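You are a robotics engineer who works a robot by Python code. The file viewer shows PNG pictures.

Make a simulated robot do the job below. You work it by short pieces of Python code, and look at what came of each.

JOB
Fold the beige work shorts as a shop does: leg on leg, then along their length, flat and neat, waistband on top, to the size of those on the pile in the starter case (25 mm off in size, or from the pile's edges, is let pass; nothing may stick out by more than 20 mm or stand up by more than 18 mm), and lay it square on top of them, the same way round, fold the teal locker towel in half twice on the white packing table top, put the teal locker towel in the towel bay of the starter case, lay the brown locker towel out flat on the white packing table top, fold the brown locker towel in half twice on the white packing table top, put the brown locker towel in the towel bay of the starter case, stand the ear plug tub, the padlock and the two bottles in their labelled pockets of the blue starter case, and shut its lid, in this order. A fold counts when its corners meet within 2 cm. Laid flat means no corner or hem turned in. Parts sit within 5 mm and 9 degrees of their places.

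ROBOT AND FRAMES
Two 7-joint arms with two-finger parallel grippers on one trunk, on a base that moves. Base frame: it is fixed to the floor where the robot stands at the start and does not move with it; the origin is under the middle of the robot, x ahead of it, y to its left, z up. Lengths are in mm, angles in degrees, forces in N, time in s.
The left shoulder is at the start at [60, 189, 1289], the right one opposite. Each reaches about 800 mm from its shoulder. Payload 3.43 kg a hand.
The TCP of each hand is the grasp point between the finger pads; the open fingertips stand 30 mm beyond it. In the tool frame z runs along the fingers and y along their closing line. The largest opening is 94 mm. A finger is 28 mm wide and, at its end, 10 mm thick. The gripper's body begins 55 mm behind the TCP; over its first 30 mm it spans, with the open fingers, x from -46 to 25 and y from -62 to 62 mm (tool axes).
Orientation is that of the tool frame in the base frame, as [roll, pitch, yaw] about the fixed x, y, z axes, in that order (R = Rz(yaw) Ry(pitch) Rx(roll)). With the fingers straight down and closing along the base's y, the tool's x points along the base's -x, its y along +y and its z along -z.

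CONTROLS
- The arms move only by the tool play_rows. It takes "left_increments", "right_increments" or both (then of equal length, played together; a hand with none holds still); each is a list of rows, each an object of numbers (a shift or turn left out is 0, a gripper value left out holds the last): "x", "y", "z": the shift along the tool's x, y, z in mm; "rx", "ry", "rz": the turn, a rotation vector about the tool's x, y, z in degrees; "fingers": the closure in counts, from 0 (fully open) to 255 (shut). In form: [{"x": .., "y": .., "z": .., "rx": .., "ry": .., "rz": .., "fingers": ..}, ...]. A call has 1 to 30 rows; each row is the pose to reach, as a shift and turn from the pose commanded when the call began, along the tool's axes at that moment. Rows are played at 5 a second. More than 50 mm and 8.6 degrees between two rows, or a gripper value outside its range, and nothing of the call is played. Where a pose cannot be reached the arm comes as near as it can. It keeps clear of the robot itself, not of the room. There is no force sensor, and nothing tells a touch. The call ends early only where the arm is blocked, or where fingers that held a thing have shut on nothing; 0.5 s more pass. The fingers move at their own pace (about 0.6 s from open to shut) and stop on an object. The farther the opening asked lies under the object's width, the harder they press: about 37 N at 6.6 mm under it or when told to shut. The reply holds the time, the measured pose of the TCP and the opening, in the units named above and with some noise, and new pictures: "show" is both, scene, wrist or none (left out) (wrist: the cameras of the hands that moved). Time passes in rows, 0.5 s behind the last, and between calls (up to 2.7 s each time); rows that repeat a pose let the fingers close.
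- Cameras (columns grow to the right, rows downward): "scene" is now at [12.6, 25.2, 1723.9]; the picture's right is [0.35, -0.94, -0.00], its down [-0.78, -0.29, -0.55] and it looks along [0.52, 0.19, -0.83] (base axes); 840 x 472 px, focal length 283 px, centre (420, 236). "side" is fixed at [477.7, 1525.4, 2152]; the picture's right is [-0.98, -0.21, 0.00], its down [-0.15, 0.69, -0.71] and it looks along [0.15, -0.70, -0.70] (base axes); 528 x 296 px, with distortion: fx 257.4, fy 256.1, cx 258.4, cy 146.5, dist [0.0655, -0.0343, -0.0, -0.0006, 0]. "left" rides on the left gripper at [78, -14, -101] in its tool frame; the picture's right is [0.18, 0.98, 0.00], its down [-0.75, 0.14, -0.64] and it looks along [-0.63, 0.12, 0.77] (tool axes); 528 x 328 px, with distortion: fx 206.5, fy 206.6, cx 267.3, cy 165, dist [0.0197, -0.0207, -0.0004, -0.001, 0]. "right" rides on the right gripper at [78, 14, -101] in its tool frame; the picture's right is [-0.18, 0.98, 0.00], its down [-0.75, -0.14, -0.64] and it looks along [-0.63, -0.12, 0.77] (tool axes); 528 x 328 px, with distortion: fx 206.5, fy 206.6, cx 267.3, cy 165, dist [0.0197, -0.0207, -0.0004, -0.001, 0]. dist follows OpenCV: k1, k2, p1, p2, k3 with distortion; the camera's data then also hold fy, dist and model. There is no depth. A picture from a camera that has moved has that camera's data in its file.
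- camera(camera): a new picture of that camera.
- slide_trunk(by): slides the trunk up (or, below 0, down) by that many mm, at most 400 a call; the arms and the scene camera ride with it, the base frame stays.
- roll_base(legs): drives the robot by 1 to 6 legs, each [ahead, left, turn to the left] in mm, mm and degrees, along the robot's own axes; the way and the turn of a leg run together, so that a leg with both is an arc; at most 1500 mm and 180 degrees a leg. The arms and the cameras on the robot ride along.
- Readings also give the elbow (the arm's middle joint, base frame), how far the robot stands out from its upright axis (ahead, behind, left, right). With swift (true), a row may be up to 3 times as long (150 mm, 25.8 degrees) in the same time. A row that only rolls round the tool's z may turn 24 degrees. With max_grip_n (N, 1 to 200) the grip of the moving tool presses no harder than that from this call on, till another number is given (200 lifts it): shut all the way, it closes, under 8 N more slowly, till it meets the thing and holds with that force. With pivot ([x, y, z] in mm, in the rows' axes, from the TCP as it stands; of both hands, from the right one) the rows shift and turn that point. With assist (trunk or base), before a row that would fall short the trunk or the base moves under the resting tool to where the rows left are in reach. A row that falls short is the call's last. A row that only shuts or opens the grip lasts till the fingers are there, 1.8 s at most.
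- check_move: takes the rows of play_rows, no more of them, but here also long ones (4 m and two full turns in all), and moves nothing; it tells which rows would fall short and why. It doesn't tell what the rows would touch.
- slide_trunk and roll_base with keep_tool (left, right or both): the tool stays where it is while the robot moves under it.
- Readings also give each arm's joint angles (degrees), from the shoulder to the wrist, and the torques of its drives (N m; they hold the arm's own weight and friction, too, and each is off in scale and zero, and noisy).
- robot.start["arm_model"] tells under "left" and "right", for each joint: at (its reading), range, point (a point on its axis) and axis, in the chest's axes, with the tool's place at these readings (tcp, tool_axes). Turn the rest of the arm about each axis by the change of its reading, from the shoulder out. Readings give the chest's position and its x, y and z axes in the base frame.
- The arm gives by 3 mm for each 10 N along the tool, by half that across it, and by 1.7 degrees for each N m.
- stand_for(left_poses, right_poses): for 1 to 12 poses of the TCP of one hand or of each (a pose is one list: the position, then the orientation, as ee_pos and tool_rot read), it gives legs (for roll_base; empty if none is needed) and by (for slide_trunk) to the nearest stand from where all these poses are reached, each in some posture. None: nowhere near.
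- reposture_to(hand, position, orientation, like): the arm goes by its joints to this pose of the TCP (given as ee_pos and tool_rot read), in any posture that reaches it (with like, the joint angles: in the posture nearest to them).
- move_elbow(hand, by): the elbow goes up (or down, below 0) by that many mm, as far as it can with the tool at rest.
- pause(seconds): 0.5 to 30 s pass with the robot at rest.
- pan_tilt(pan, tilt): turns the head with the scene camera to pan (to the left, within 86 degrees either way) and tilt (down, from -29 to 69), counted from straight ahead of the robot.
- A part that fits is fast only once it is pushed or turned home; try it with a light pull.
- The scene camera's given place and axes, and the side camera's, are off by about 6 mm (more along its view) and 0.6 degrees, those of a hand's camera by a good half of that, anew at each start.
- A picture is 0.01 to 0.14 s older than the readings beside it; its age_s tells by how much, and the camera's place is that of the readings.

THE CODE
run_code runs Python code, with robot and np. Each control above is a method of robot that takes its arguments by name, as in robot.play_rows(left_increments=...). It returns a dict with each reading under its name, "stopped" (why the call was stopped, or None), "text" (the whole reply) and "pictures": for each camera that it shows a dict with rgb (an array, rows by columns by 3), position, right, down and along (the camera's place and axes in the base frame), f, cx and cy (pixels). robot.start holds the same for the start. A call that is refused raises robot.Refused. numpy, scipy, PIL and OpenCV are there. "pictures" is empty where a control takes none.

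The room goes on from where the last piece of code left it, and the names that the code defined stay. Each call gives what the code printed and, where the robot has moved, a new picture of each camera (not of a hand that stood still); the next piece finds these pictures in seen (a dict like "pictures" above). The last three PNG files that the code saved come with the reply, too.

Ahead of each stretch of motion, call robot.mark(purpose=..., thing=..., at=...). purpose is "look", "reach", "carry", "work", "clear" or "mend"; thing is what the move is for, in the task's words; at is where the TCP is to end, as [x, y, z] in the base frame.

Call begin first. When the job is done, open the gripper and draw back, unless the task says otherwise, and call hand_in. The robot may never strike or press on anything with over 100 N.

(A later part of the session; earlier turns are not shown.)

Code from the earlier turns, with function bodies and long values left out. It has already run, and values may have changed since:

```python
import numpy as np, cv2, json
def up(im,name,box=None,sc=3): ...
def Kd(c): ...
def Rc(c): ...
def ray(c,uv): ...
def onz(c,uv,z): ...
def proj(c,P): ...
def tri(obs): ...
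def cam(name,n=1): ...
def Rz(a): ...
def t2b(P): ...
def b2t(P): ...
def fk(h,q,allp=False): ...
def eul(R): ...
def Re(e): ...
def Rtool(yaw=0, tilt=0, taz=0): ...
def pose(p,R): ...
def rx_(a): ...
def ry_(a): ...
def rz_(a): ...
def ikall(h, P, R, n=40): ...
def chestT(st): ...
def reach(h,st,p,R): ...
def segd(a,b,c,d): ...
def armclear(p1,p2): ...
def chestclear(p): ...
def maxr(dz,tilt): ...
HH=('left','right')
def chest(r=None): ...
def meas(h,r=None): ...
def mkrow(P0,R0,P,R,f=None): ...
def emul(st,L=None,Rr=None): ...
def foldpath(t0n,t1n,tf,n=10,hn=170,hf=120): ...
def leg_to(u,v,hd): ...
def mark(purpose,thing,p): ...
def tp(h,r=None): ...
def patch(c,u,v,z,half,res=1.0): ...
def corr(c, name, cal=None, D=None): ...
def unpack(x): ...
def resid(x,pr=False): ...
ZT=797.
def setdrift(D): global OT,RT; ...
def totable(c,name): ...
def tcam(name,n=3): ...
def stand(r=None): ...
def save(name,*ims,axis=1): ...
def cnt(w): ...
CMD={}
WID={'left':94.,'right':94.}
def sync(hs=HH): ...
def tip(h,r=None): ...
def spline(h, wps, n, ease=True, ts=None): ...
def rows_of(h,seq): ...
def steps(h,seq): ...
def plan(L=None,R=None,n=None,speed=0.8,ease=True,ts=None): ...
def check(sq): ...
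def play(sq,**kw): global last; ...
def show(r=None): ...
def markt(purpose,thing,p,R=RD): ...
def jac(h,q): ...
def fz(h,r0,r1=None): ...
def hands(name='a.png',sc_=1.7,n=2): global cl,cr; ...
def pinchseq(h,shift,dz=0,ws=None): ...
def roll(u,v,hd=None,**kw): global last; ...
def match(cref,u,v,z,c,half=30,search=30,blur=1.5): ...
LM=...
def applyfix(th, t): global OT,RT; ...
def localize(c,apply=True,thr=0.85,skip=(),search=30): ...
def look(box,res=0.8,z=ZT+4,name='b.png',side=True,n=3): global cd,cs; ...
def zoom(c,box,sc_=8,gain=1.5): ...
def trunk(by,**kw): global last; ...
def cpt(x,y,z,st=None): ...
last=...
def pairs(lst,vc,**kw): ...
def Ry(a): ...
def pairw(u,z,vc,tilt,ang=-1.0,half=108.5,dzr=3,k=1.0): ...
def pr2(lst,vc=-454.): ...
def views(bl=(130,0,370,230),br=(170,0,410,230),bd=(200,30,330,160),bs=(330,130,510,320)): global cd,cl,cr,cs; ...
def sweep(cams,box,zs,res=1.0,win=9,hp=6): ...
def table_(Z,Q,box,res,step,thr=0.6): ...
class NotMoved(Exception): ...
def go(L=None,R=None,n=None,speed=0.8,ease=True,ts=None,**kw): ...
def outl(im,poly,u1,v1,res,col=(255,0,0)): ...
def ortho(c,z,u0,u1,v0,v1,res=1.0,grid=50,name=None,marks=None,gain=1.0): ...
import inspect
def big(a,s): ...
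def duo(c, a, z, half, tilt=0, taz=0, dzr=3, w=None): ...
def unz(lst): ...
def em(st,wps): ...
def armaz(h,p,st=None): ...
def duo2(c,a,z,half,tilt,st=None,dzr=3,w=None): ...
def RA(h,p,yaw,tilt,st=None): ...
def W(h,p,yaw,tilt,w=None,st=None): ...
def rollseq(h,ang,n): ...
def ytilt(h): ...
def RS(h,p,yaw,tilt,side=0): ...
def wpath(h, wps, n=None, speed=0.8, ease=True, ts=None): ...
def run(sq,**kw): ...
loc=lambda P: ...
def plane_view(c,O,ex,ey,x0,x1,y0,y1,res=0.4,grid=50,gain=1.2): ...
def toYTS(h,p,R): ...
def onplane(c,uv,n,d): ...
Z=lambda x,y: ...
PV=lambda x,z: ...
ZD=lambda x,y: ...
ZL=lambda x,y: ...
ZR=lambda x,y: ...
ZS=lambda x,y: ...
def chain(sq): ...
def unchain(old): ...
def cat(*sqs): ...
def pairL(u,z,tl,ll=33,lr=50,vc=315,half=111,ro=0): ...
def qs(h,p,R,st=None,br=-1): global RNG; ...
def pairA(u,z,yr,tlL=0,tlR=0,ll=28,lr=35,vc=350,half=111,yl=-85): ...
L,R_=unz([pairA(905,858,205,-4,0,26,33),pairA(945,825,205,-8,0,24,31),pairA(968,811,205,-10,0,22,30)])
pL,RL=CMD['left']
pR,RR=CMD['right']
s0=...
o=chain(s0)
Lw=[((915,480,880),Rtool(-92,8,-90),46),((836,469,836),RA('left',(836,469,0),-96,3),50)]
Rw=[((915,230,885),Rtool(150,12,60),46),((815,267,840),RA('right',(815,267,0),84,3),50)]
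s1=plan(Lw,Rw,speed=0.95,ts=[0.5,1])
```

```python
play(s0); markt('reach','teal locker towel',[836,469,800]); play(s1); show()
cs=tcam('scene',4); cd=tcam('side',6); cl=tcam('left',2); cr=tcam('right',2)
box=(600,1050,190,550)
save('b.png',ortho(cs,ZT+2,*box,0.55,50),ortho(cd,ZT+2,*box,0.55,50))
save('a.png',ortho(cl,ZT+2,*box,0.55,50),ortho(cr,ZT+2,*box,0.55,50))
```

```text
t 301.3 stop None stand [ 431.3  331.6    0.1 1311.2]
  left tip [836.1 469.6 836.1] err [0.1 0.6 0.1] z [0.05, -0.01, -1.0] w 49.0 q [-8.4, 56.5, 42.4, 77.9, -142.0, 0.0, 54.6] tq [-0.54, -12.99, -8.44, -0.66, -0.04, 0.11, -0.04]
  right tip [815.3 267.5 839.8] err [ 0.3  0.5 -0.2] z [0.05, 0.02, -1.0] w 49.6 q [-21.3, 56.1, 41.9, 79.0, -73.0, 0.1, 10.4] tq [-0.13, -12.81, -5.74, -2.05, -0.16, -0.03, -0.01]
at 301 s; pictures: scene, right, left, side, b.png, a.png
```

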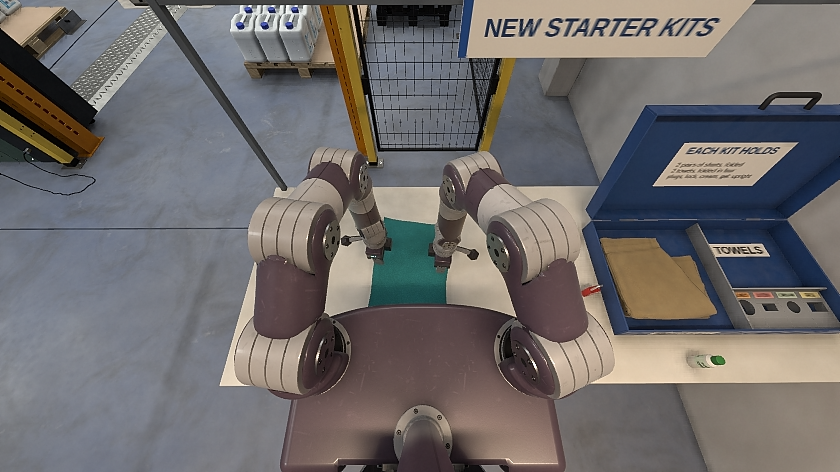

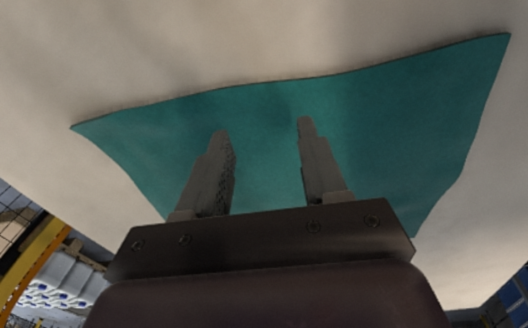

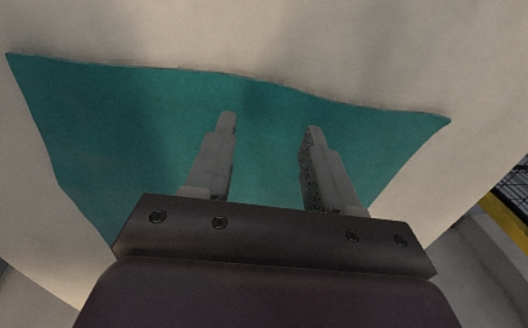

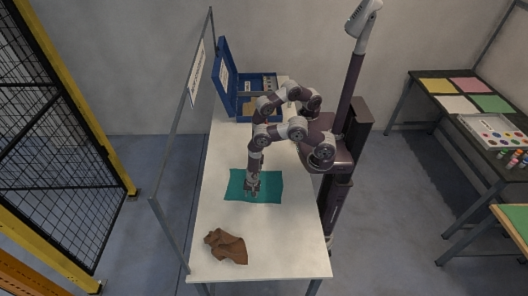

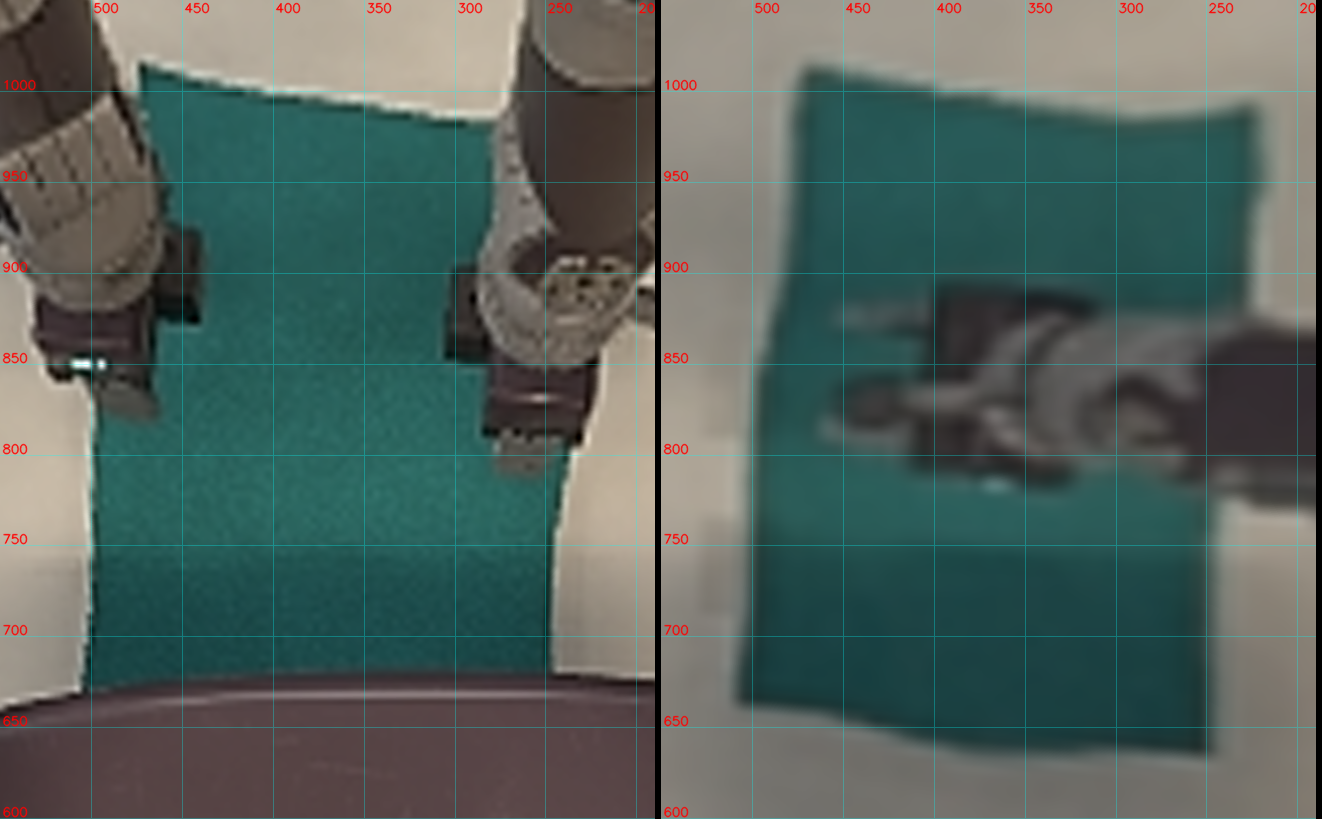

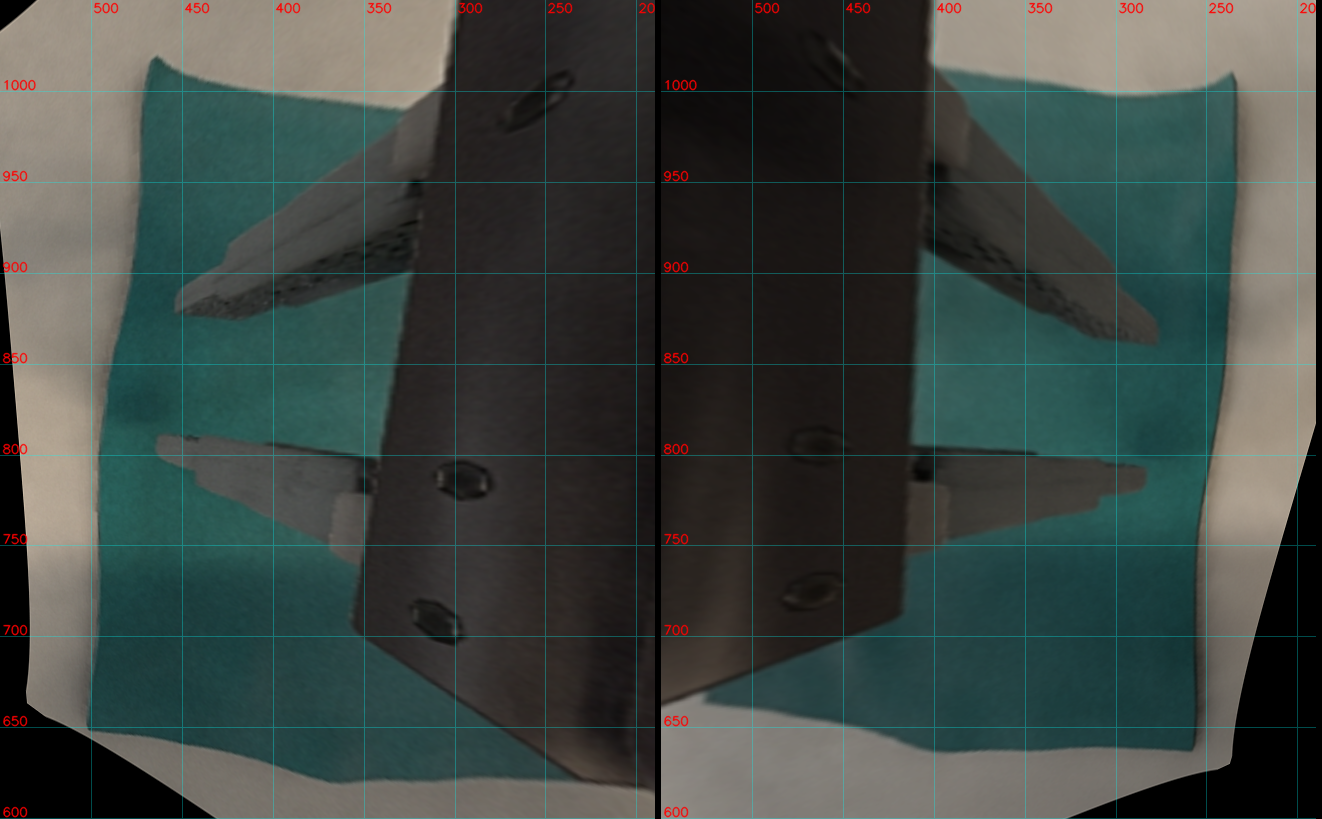

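```python
def trio(c,a,z,half,tilt=0,dzr=3,w=None,spl=0):
    # cameras outward; e = right->left at azimuth 90+a; fingers lean toward azimuth a (spl: each leans that much more toward the middle)
    e=Rz(a)@np.array([0,1.,0]); c=np.array([c[0],c[1],z],float)
    return (c+e*half,Rtool(a-90,tilt,a-spl),w),(c-e*half+[0,0,dzr],Rtool(a+90,tilt,a+spl),w)
gL=np.array([830,463,798.]); gR=np.array([820.5,267,799.])
c0=(gL+gR)[:2]/2; hf=np.linalg.norm((gL-gR)[:2])/2
s0=plan([(gL,Rtool(-96),52)],[(gR,Rtool(84),52)],n=4)
for A,ce,tl in ((45,(830,300),55),(45,(850,260),50),(-45,(830,370),55),(-45,(850,400),50)):
    d=Rz(A)[:2,0]; ce=np.array(ce,float)
    o=chain(s0)
    L,R_=unz([(( gL+[0,0,60],Rtool(-96),None),(gR+[0,0,63],Rtool(84),None)),trio(c0+d*30,-3+A*0.1,950,hf,4),trio(ce+d*225,A,985,hf,15)])
    s1=plan(L,R_,speed=0.9); chain(s1)
    L,R_=unz([trio(ce+d*185,A,950,hf,22),trio(ce+d*130,A,900,hf,33),trio(ce+d*60,A,845,hf,46),trio(ce,A,822,hf,tl)])
    s2=plan(L,R_,n=16); unchain(o)
    print(A,ce,len(s1['left']),check(cat(s0,s1))[:300],'|',check(cat(s0,s1,s2))[:500])
```

```text
45 [830. 300.] 13 every row is in reach | left hand would fall short: row 28, 29, 30 (row 28: the arm would meet the robot's body; short by 5.0 mm and 1.0 degrees; the last pose is in reach with the trunk moved by -300.0 mm; with assist the robot looks for a place from which the rows are in reach)
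right hand would fall short: row 23, 24, 25, 26, 27, 28, 29, 30 (row 23: joint 4, 7 at its end (1 is at the shoulder); short by 7.0 mm and 1.0 degrees; another posture of the arm reaches the last pose; with assist the robot looks for a place f
45 [850. 260.] 13 every row is in reach | left hand would fall short: row 29, 30 (row 29: the arm would meet the robot's body; short by 5.0 mm and 0.0 degrees; the last pose is in reach with the trunk moved by -50.0 mm; with assist the robot looks for a place from which the rows are in reach)
right hand would fall short: row 23, 24, 25, 26, 27, 28, 29, 30 (row 23: joint 4, 7 at its end (1 is at the shoulder); short by 11.0 mm and 2.0 degrees; another posture of the arm reaches the last pose; with assist the robot looks for a place from 
-45 [830. 370.] 13 every row is in reach | left hand would fall short: row 23, 24, 25, 26, 27, 28, 29, 30 (row 23: joint 4, 7 at its end (1 is at the shoulder); short by 10.0 mm and 2.0 degrees; another posture of the arm reaches the last pose; with assist the robot looks for a place from which the rows are in reach)
right hand would fall short: row 28, 29, 30 (row 28: the arm would meet the robot's body; short by 6.0 mm and 1.0 degrees; the last pose is in reach with the trunk moved by -300.0 mm; with assist the robot looks for a place 
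-45 [850. 400.] 13 every row is in reach | left hand would fall short: row 23, 24, 25, 26, 27, 28, 29, 30 (row 23: joint 4, 7 at its end (1 is at the shoulder); short by 11.0 mm and 2.0 degrees; another posture of the arm reaches the last pose; with assist the robot looks for a place from which the rows are in reach)
right hand would fall short: row 30 (row 30: the arm would meet the robot's body; short by 13.0 mm and 1.0 degrees; the last pose is in reach with the trunk moved by -50.0 mm; with assist the robot looks for a place from whi
at 301 s; pictures: scene, side
```

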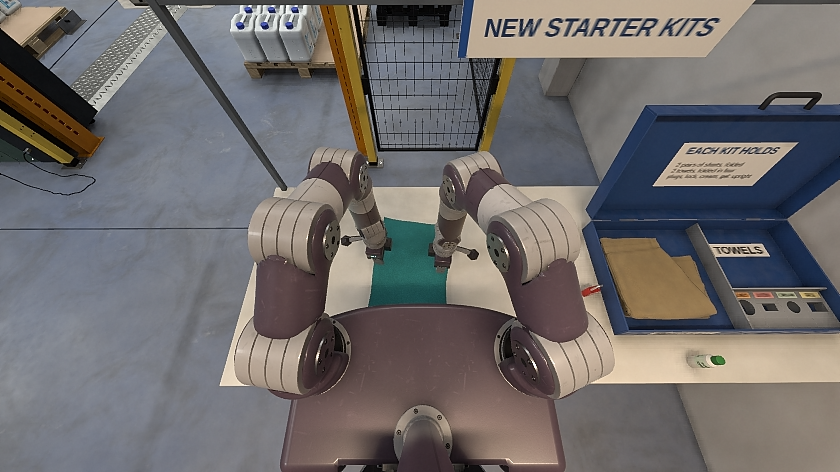

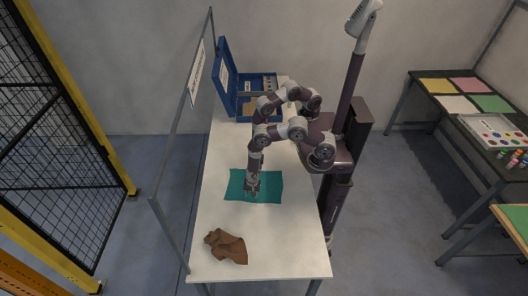

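```python
def wp2(lst,n=None,speed=0.8,ts=None,ease=True):
    # lst of (left wp, right wp) in wpath form
    L,R_=unz(lst)
    if n is None: n=max(len(wpath('left',L,speed=speed,ts=ts,ease=ease)),len(wpath('right',R_,speed=speed,ts=ts,ease=ease)))
    return {'left':wpath('left',L,n,ts=ts,ease=ease),'right':wpath('right',R_,n,ts=ts,ease=ease)}
def sb(u,v,z,half,tilt,a=0,w=None,dzr=3):
    e=Rz(a)@np.array([0,1.,0]); c=np.array([u,v,z],float)
    return (c+e*half,a-90,tilt,w),(c-e*half+[0,0,dzr],a+90,tilt,w)
for ue,tl in ((850,55),(870,55),(830,45)):
    o=chain(s0)
    s1=wp2([sb(c0[0],c0[1],860,hf,0,-4),sb(c0[0]+40,355,950,hf,4,-2),sb(ue+215,335,990,hf,20)],speed=0.7); chain(s1)
    s2=wp2([sb(ue+185,335,950,hf,26),sb(ue+130,335,900,hf,35),sb(ue+60,335,848,hf,47),sb(ue,335,824,hf,tl)],n=15); unchain(o)
    print(ue,tl,len(s1['left']),check(cat(s0,s1))[:300],'|',check(cat(s0,s1,s2))[:500])
for a in (90,-90):
  for uc in (900,930):
    o=chain(s0); s3=wp2([sb(uc,335,880,90,0,a/2),sb(uc,335,805,66,0,a)]); unchain(o)
    print(a,uc,check(cat(s0,s3))[:400])
```

```text
850 55 15 every row is in reach | every row is in reach
870 55 15 every row is in reach | every row is in reach
830 45 14 every row is in reach | every row is in reach
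90 900 left hand would fall short: row 21 (row 21: the arm would meet the other arm; short by 12.0 mm and 4.0 degrees; another posture of the arm reaches the last pose; with assist the robot looks for a place from which the rows are in reach)
right hand would fall short: row 21 (row 21: the arm would meet the other arm; short by 12.0 mm and 4.0 degrees; another posture of the arm reaches the last pose; w
90 930 right hand would fall short: row 22 (row 22: joint 6 at its end (1 is at the shoulder); short by 12.0 mm and 3.0 degrees; the last pose is in reach with the trunk moved by -150.0 mm; with assist the robot looks for a place from which the rows are in reach)
-90 900 left hand would fall short: row 19 (row 19: the arm would meet the other arm; short by 9.0 mm and 3.0 degrees; another posture of the arm reaches the last pose; with assist the robot looks for a place from which the rows are in reach)
right hand would fall short: row 19 (row 19: the arm would meet the other arm; short by 8.0 mm and 2.0 degrees; another posture of the arm reaches the last pose; wit
-90 930 left hand would fall short: row 20 (row 20: joint 6 at its end (1 is at the shoulder); short by 11.0 mm and 3.0 degrees; the last pose is in reach with the trunk moved by -150.0 mm; with assist the robot looks for a place from which the rows are in reach)
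at 301 s; pictures: scene, side
```

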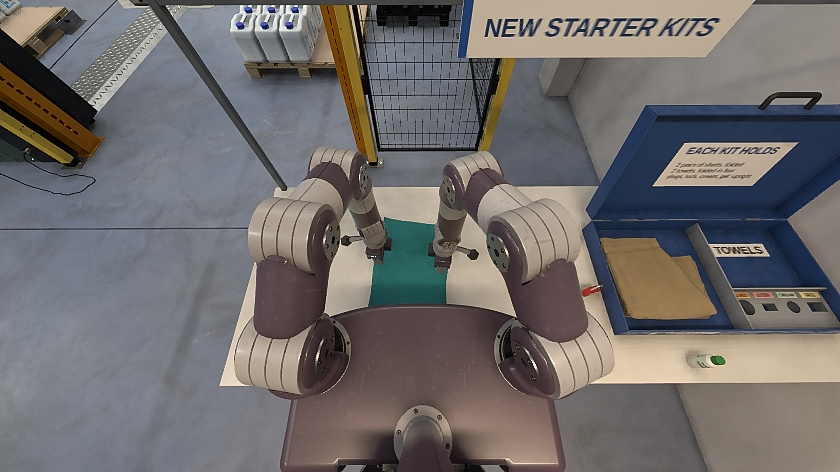

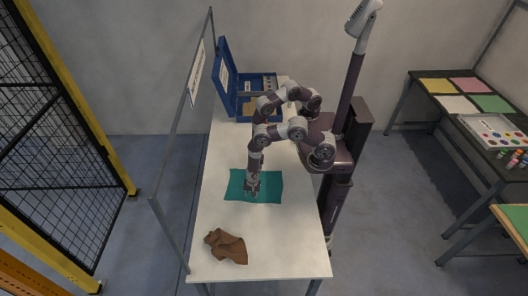

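```python
for A,ce,tl in ((-20,(825,390),50),(-25,(825,410),50),(20,(825,270),50),(25,(825,250),50)):
    d=Rz(A)[:2,0]; ce=np.array(ce,float); o=chain(s0)
    P=lambda s:ce+d*s
    s1=wp2([sb(c0[0],c0[1],860,hf,0,-4),sb(c0[0]+40,355,950,hf,4,-4+0.2*A),sb(*P(215),990,hf,20,A)],speed=0.7); chain(s1)
    s2=wp2([sb(*P(185),950,hf,26,A),sb(*P(130),900,hf,35,A),sb(*P(60),848,hf,44,A),sb(*P(0),822,hf,tl,A)],n=15); chain(s2)
    a2=A+90 if A<0 else A-90
    s3=wp2([sb(*P(-30),860,hf,40,A),sb(*P(40),890,90,10,(A+a2)/2),sb(*P(72),805,72,0,a2)]); unchain(o)
    print(A,ce,[round(armaz(h,s2[h][-1][0])) for h in HH],check(cat(s0,s1,s2))[:300],'|',check(cat(s1,s2,s3))[:400])
```

```text
-20 [825. 390.] [-6, 27] every row is in reach | every row is in reach
-25 [825. 410.] [-3, 31] every row is in reach | every row is in reach
20 [825. 270.] [-28, 5] every row is in reach | every row is in reach
25 [825. 250.] [-32, 3] every row is in reach | every row is in reach
at 301 s; pictures: scene, side
```

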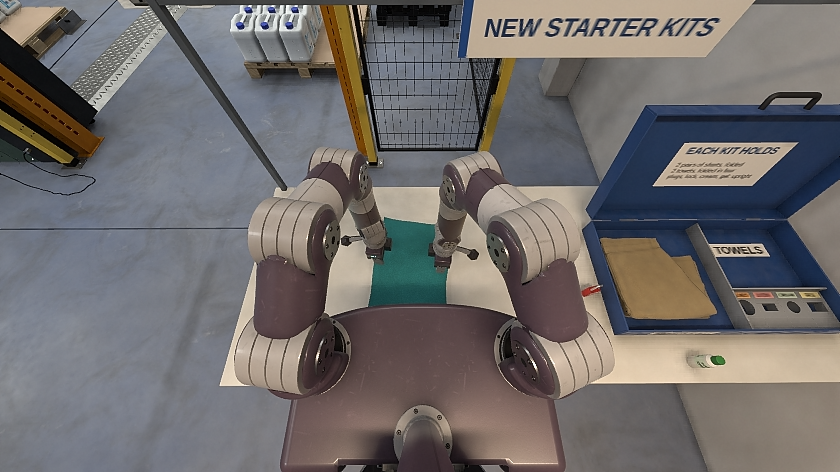

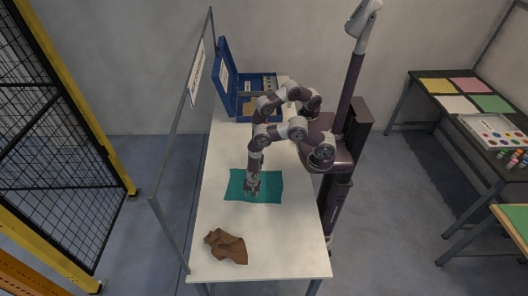

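```python
for A,ce,tl in ((-20,(820,215),52),(-15,(825,245),52),(20,(820,450),52),(15,(825,420),52)):
    d=Rz(A)[:2,0]; ce=np.array(ce,float); o=chain(s0)
    P=lambda s:ce+d*s
    s1=wp2([sb(c0[0],c0[1],860,hf,0,-4),sb(*(0.75*c0+0.25*P(215)),950,hf,4,-4+0.2*A),sb(*P(215),990,hf,20,A)],speed=0.7); chain(s1)
    s2=wp2([sb(*P(185),950,hf,26,A),sb(*P(130),900,hf,35,A),sb(*P(60),848,hf,44,A),sb(*P(0),822,hf,tl,A)],n=15); chain(s2)
    a2=A+90 if A<0 else A-90
    s3=wp2([sb(*P(-30),860,hf,40,A),sb(*P(40),890,90,10,(A+a2)/2),sb(*P(72),805,72,0,a2)]); unchain(o)
    print(A,ce,[round(armaz(h,s2[h][-1][0])) for h in HH],check(cat(s0,s1,s2))[:300],'|',check(cat(s1,s2,s3))[:400])
```

```text
-20 [820. 215.] [-30, -4] every row is in reach | every row is in reach
-15 [825. 245.] [-27, 1] every row is in reach | every row is in reach
20 [820. 450.] [4, 31] every row is in reach | every row is in reach
15 [825. 420.] [-1, 27] every row is in reach | every row is in reach
at 301 s; pictures: scene, side
```

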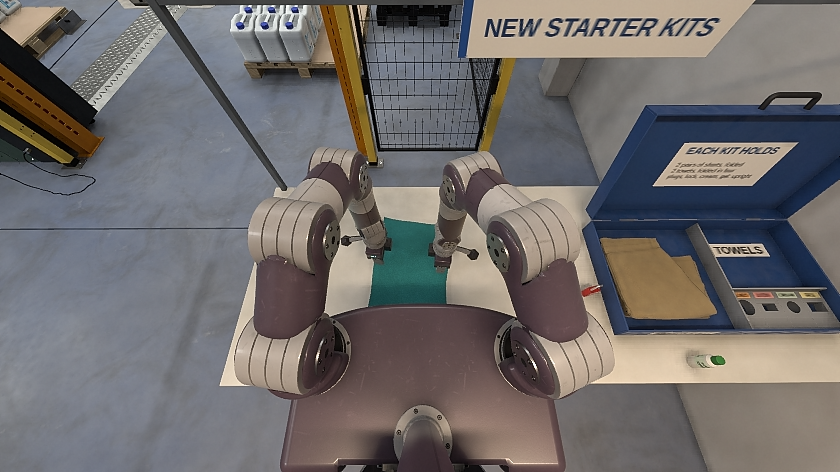

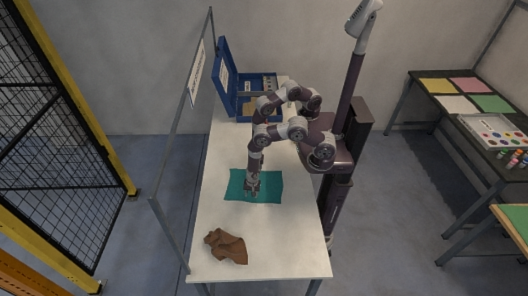

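```python
r0=last; run(s0); show(); print(fz('left',r0),fz('right',r0))
```

```text
t 303.0 stop None stand [ 431.2  331.6    0.1 1311.5]
  left tip [828.8 463.7 801.5] err [-1.2  0.7  3.5] z [0.0, 0.0, -1.0] w 51.7 q [-9.6, 74.2, 20.6, 85.5, -139.9, 0.2, 53.5] tq [-0.76, -9.89, -5.06, 0.12, -0.02, -0.11, -0.04]
  right tip [821.  267.9 803.7] err [0.5 0.9 4.7] z [0.0, 0.0, -1.0] w 51.3 q [-20.7, 80.9, 6.5, 92.7, -72.6, -0.2, 9.5] tq [-0.27, -9.39, -3.38, -1.37, -0.18, 0.2, 0.07]
(np.float64(11.230503032032685), [-0.22, 3.1, 3.38, 0.78, 0.02, -0.22, 0.0]) (np.float64(10.348008911921067), [-0.14, 3.42, 2.36, 0.68, -0.02, 0.23, 0.08])
at 303 s; pictures: scene, right, left, side
```

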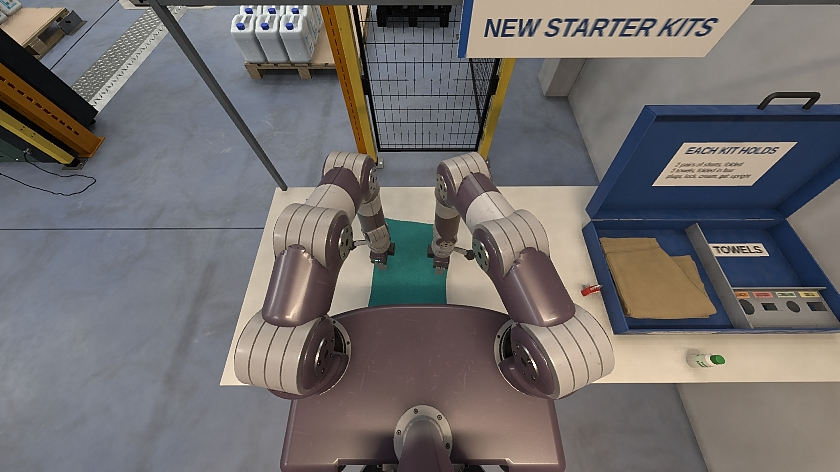

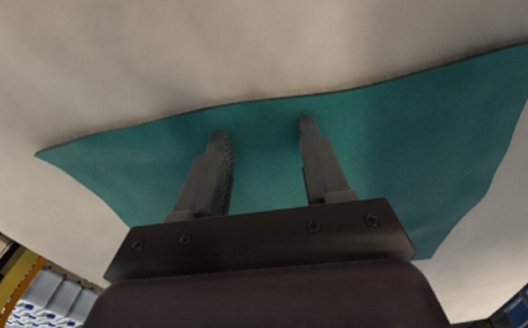

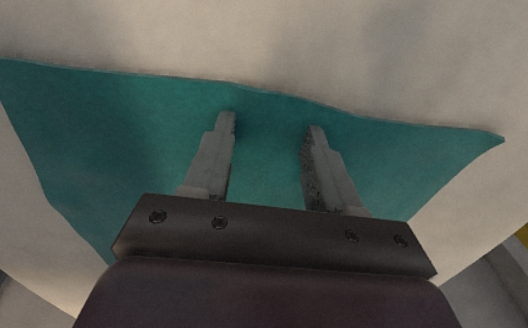

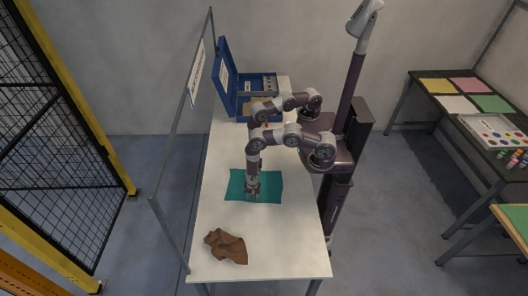

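```python
markt('work','teal locker towel',gL)
play({'left':pinchseq('left',[0,0,0],dz=-0.3),'right':pinchseq('right',[0,0,0],dz=-0.5)}); show()
cs=tcam('scene',3); cd=tcam('side',5); cl=tcam('left',2); cr=tcam('right',2)
save('b.png',ortho(cs,ZT+2,*box,0.55,50),ortho(cd,ZT+2,*box,0.55,50))
save('a.png',ortho(cl,ZT+4,*box,0.55,50),ortho(cr,ZT+7,*box,0.55,50))
```

```text
t 310.3 stop None stand [ 431.3  331.6    0.1 1311.5]
  left tip [829.7 463.5 801.4] err [-0.3  0.5  3.7] z [0.01, 0.0, -1.0] w 6.8 q [-9.6, 73.3, 22.4, 84.2, -139.8, 0.2, 53.6] tq [-0.91, -9.94, -6.08, -0.21, 0.04, 0.15, 0.04]
  right tip [820.5 267.8 803.6] err [0.  0.8 5.1] z [0.0, 0.01, -1.0] w 6.5 q [-20.7, 80.5, 7.4, 92.2, -72.6, -0.3, 9.5] tq [-0.1, -9.42, -3.23, -1.45, -0.09, 0.17, 0.02]
at 310 s; pictures: scene, right, left, side, b.png, a.png
```

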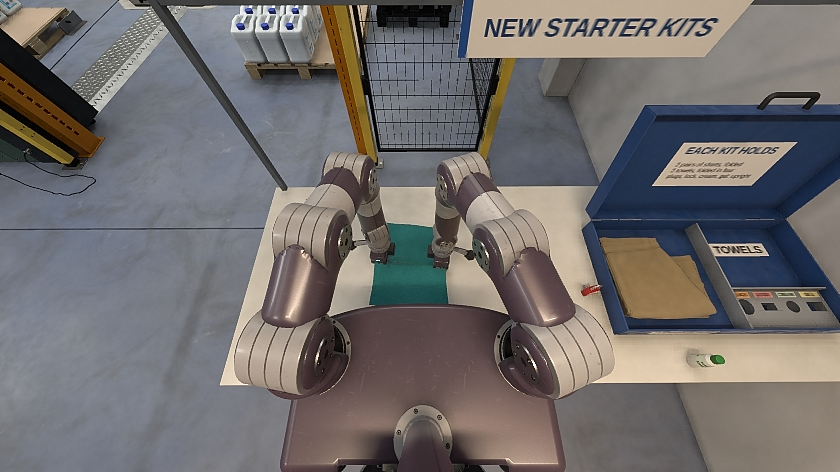

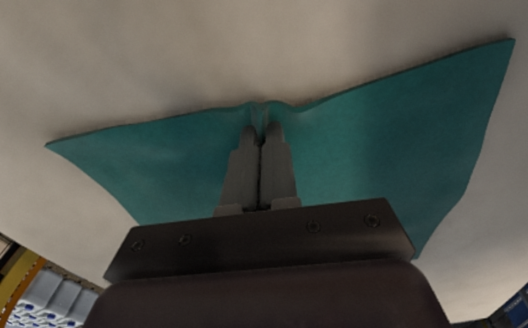

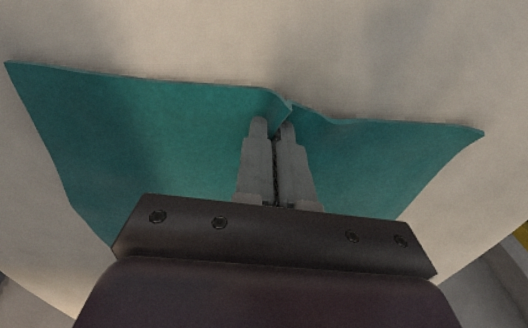

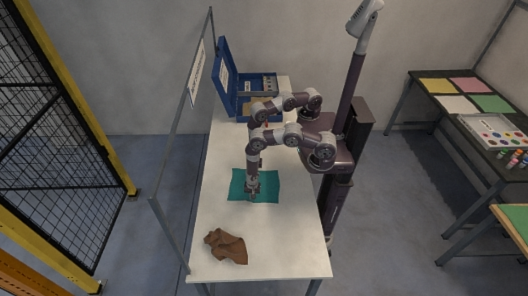

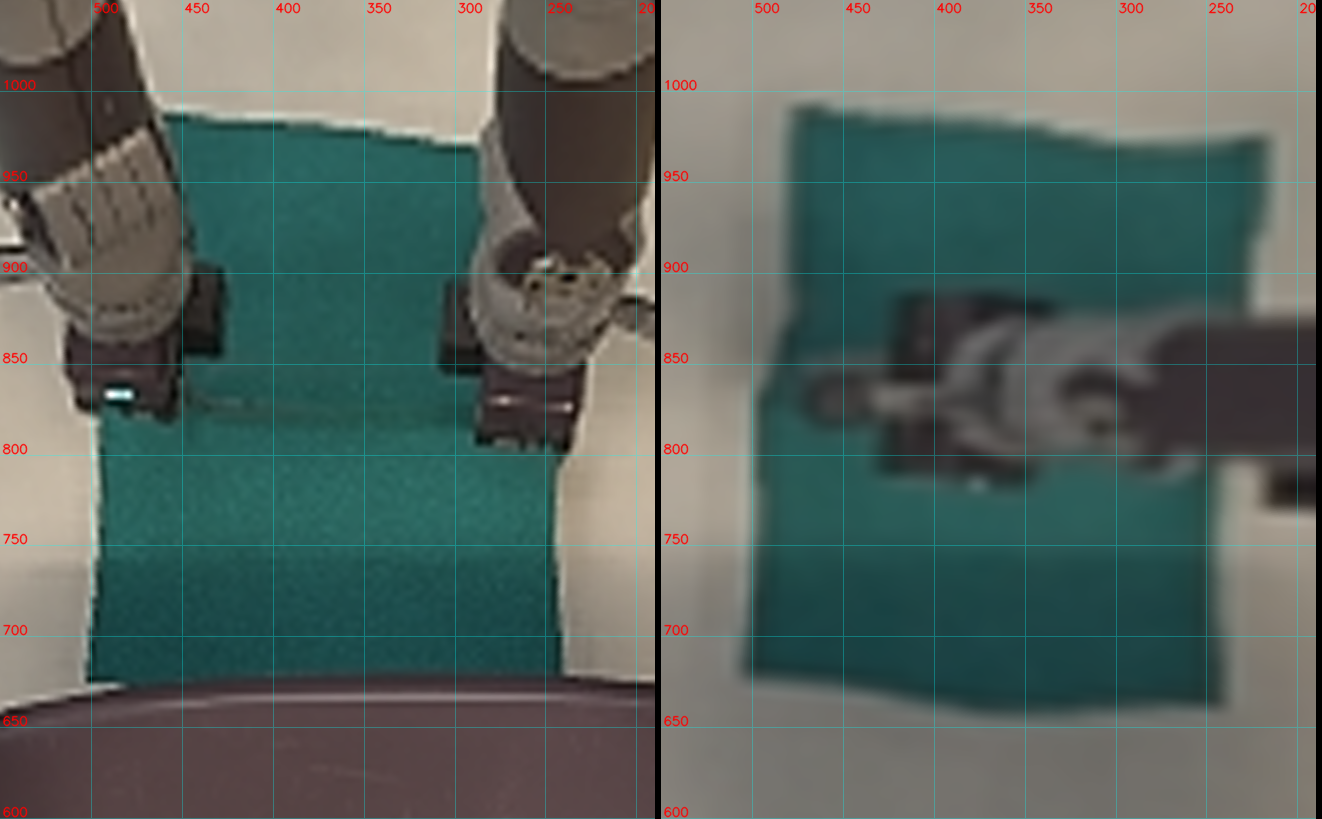

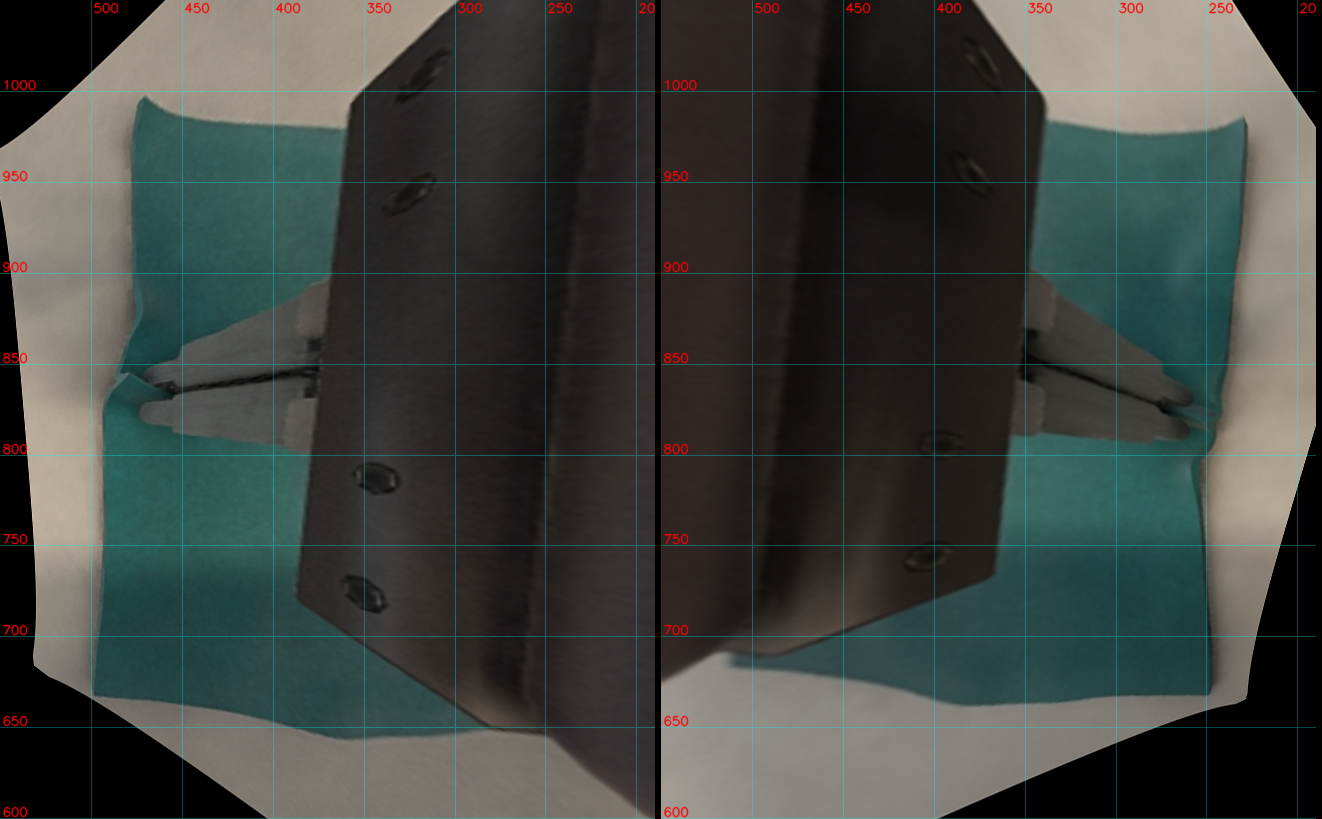

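```python
A=-20; ce=np.array([820,215.]); d=Rz(A)[:2,0]; P=lambda s:ce+d*s
hf=np.linalg.norm((CMD['left'][0]-CMD['right'][0])[:2])/2-0.5
s1=wp2([sb(c0[0],c0[1],860,hf,0,-3),sb(*(0.85*c0+0.15*P(215)),955,hf,3,-7),sb(*P(215),1000,hf,20,A)],n=17)
markt('work','teal locker towel',s1['left'][-1][0],s1['left'][-1][1])
run(s1); show()
cs=tcam('scene',2); cl=tcam('left',2); cr=tcam('right',2)
save('a.png',zoom(cl,(190,0,340,200),4,1.6),zoom(cr,(190,0,340,200),4,1.6),zoom(cs,(410,150,540,250),5,1.2))
```

```text
STOPPED stopped in row 17 (left hand): the arm was blocked; the commanded pose is now the measured one
Traceback (most recent call last):
  File "code141", line 5, in <module>
    run(s1); show()
    ~~~^^^^
  File "code94", line 30, in run
    if not play(sq,**kw): raise NotMoved('stopped: '+str(last['stopped']))
                          ^^^^^^^^^^^^^^^^^^^^^^^^^^^^^^^^^^^^^^^^^^^^^^^^
NotMoved: stopped: stopped in row 17 (left hand): the arm was blocked; the commanded pose is now the measured one
at 317 s; pictures: scene, right, left, side
```

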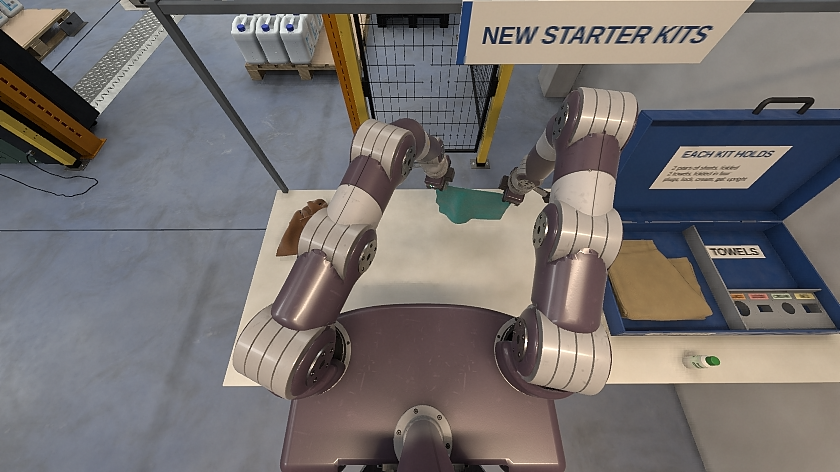

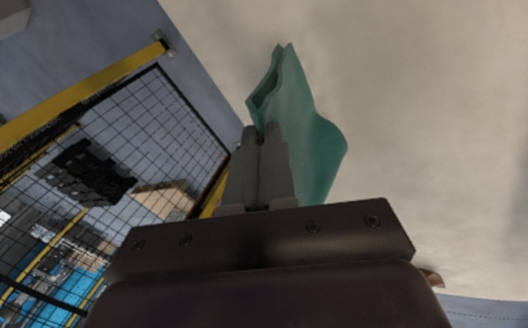

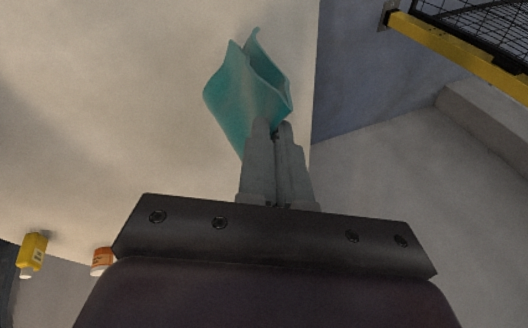

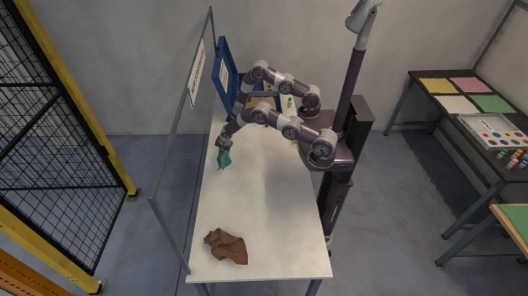

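```python
show(); print(last['text']); print(s1['left'][-1][0],s1['right'][-1][0], np.linalg.norm(tip('left')-tip('right')), WID)
cs=tcam('scene',2); cl=tcam('left',2); cr=tcam('right',2); cd=tcam('side',4)
save('a.png',zoom(cl,(190,0,340,200),4,1.6),zoom(cr,(220,20,370,220),4,1.6),zoom(cs,(410,130,540,240),5,1.2))
save('b.png',zoom(cd,(180,30,380,200),5,1.3))
```

```text
t 316.8 stop stopped in row 17 (left hand): the arm was blocked; the commanded pose is now the measured one stand [ 431.3  331.6    0.1 1327.1]
  left tip [1021.3  258.1  997.3] err [0. 0. 0.] z [0.25, -0.23, -0.94] w 4.4 q [-23.8, 76.4, -13.3, 77.0, -163.1, -21.8, 79.9] tq [5.13, -17.15, -12.26, -2.8, -0.52, 0.51, -0.1]
  right tip [ 988.    56.4 1000.9] err [0. 0. 0.] z [0.35, -0.03, -0.94] w 4.4 q [10.6, 65.1, -12.9, 107.5, -75.5, -1.9, -5.8] tq [2.45, -15.21, -6.95, -3.68, -0.08, 1.74, 0.04]
clock: 316.8
left_ee_pos: [926.0, 489.3, 1025.5]
left_tool_rot: [161.8, 7.7, 81.9]
left_width: 4.4
left_joint angles: [-23.8, 76.4, -13.3, 77.0, -163.1, -21.8, 79.9]
left_joint torques: [5.13, -17.15, -12.26, -2.8, -0.52, 0.51, -0.1]
left_elbow: [667.1, 565.0, 1406.0]
right_ee_pos: [934.5, 278.7, 1029.0]
right_tool_rot: [-159.8, 4.8, -95.8]
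right_width: 4.4
right_joint angles: [10.6, 65.1, -12.9, 107.5, -75.5, -1.9, -5.8]
right_joint torques: [2.45, -15.21, -6.95, -3.68, -0.08, 1.74, 0.04]
right_elbow: [733.1, 267.0, 1463.8]
left joints allow a turn about the tool's z of: [250.0, -90.0]
right joints allow a turn about the tool's z of: [190.0, -240.0]
trunk travel left (down, up): [-899.0, 91.0]
robot x, y, heading: [342.6, 430.7, 12.4]
stands out: [620.0, 260.0, 270.0, 370.0]
chest position: [347.0, 429.0, 1327.1]
chest axes: [[0.977, 0.2134, -0.0027], [-0.2134, 0.977, 0.0012], [0.0029, -0.0006, 1.0]]
head pan, tilt: [-0.1, 62.1]
stopped in row 17 (left hand): the arm was blocked; the commanded pose is now the measured one
[1055.4  233.2 1000. ] [ 988.6   49.7 1003. ] 204.4954167002143 {'left': np.float64(0.0), 'right': np.float64(0.0)}
at 319 s; pictures: a.png, b.png
```

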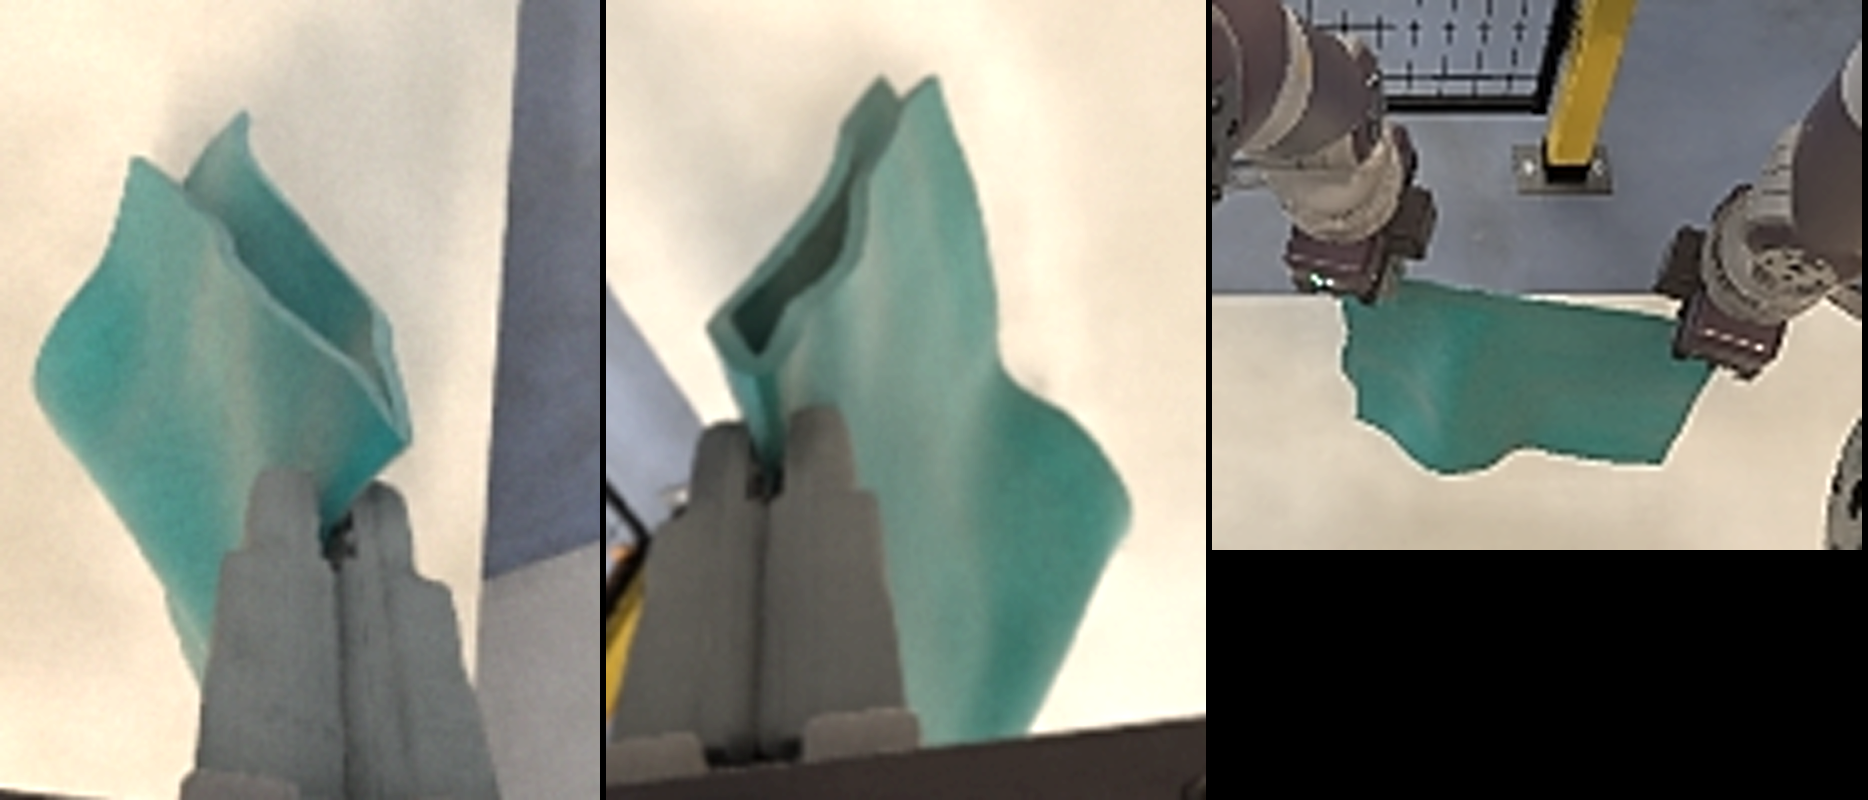

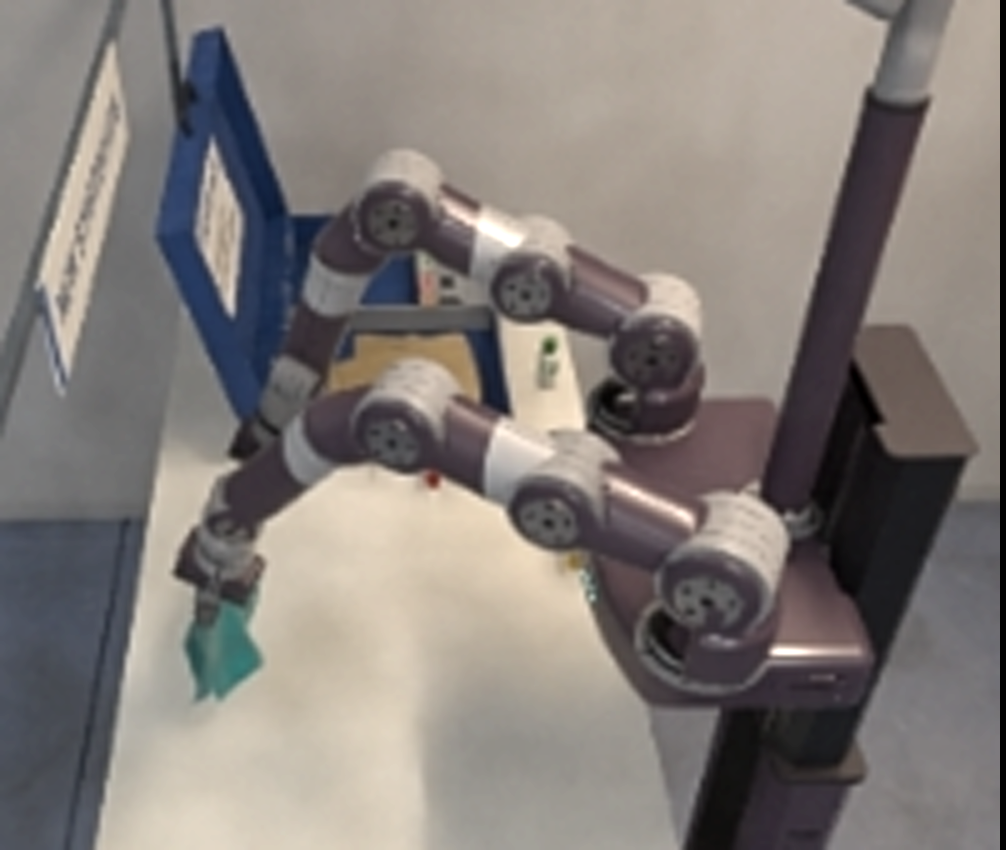

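```python
pR=CMD['right'][0]; e=Rz(-14)@np.array([0,1.,0])
pLn=pR+e*193+[0,0,-3]; print(pLn, tip('left'), ytilt('left'), ytilt('right'))
sq={'left':wpath('left',[(pLn,-104,29,None,-1)],5),'right':wpath('right',[(pR,76,25,None,-2)],5)}
markt('mend','teal locker towel',pLn,sq['left'][-1][1])
run(sq); show()
```

```text
[1034.7  243.7  997.9] [1021.3  258.1  997.3] (np.float64(-109.12704827654642), np.float64(18.976238489033676), np.float64(-5.43230426740805)) (np.float64(71.08230502145089), np.float64(20.67881369438695), np.float64(1.6181226598128762))
t 322.0 stop None stand [ 431.3  331.6    0.1 1328.3]
  left tip [1034.8  247.6  997.2] err [ 0.1  3.9 -0.7] z [0.43, -0.23, -0.87] w 4.4 q [-26.2, 74.4, -10.5, 82.4, -164.5, -4.3, 87.0] tq [-0.25, -17.46, -12.86, -3.3, -0.02, 0.63, 0.15]
  right tip [ 986.4   55.2 1000.6] err [-1.6 -1.2 -0.4] z [0.4, -0.12, -0.91] w 4.4 q [8.4, 71.2, -24.8, 116.8, -156.8, 8.6, 72.3] tq [-0.59, -15.15, -6.64, -2.98, -0.05, 0.56, -0.05]
at 322 s; pictures: scene, right, left, side
```

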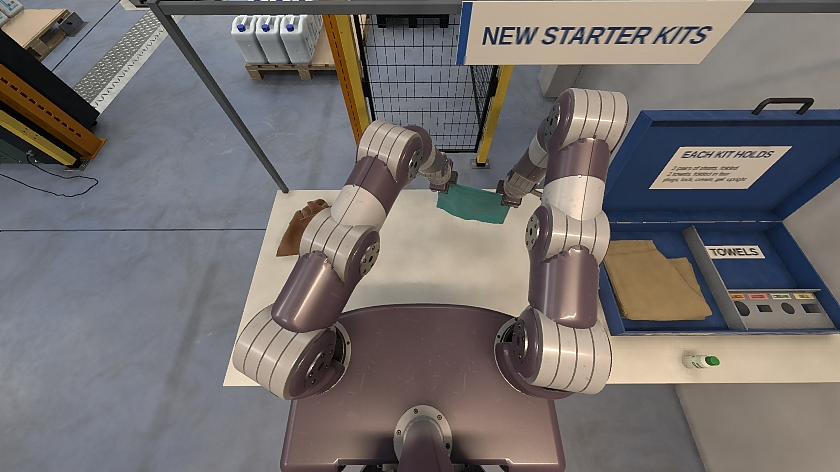

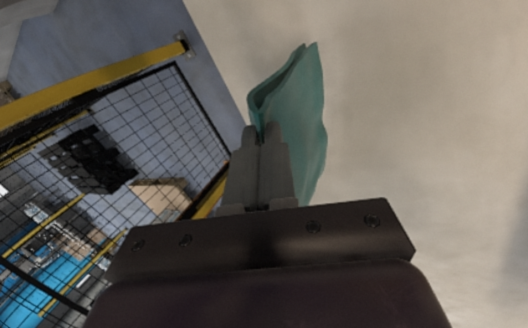

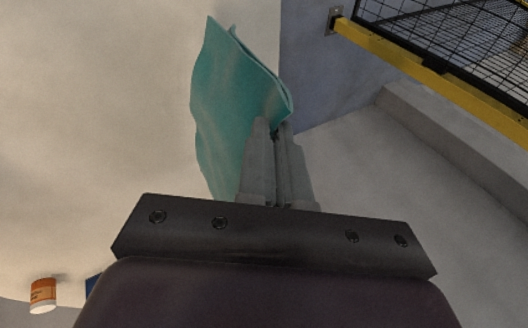

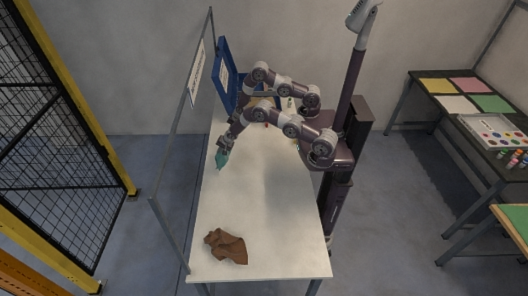

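```python
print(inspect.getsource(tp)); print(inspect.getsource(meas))
pR=CMD['right'][0]
sq={'right':wpath('right',[(pR+e*12,76,18.5,None,1)],3)}
run(sq); show()
```

```text
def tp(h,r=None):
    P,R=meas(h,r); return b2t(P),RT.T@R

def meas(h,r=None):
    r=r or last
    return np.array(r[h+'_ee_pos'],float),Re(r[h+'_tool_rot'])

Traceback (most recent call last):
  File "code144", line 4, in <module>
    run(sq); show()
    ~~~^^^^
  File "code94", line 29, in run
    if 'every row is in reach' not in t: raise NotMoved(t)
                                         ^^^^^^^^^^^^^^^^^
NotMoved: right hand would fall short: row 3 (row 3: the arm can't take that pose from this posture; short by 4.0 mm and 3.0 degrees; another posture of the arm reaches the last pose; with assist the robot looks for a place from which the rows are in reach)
at 322 s; pictures: scene, side
```

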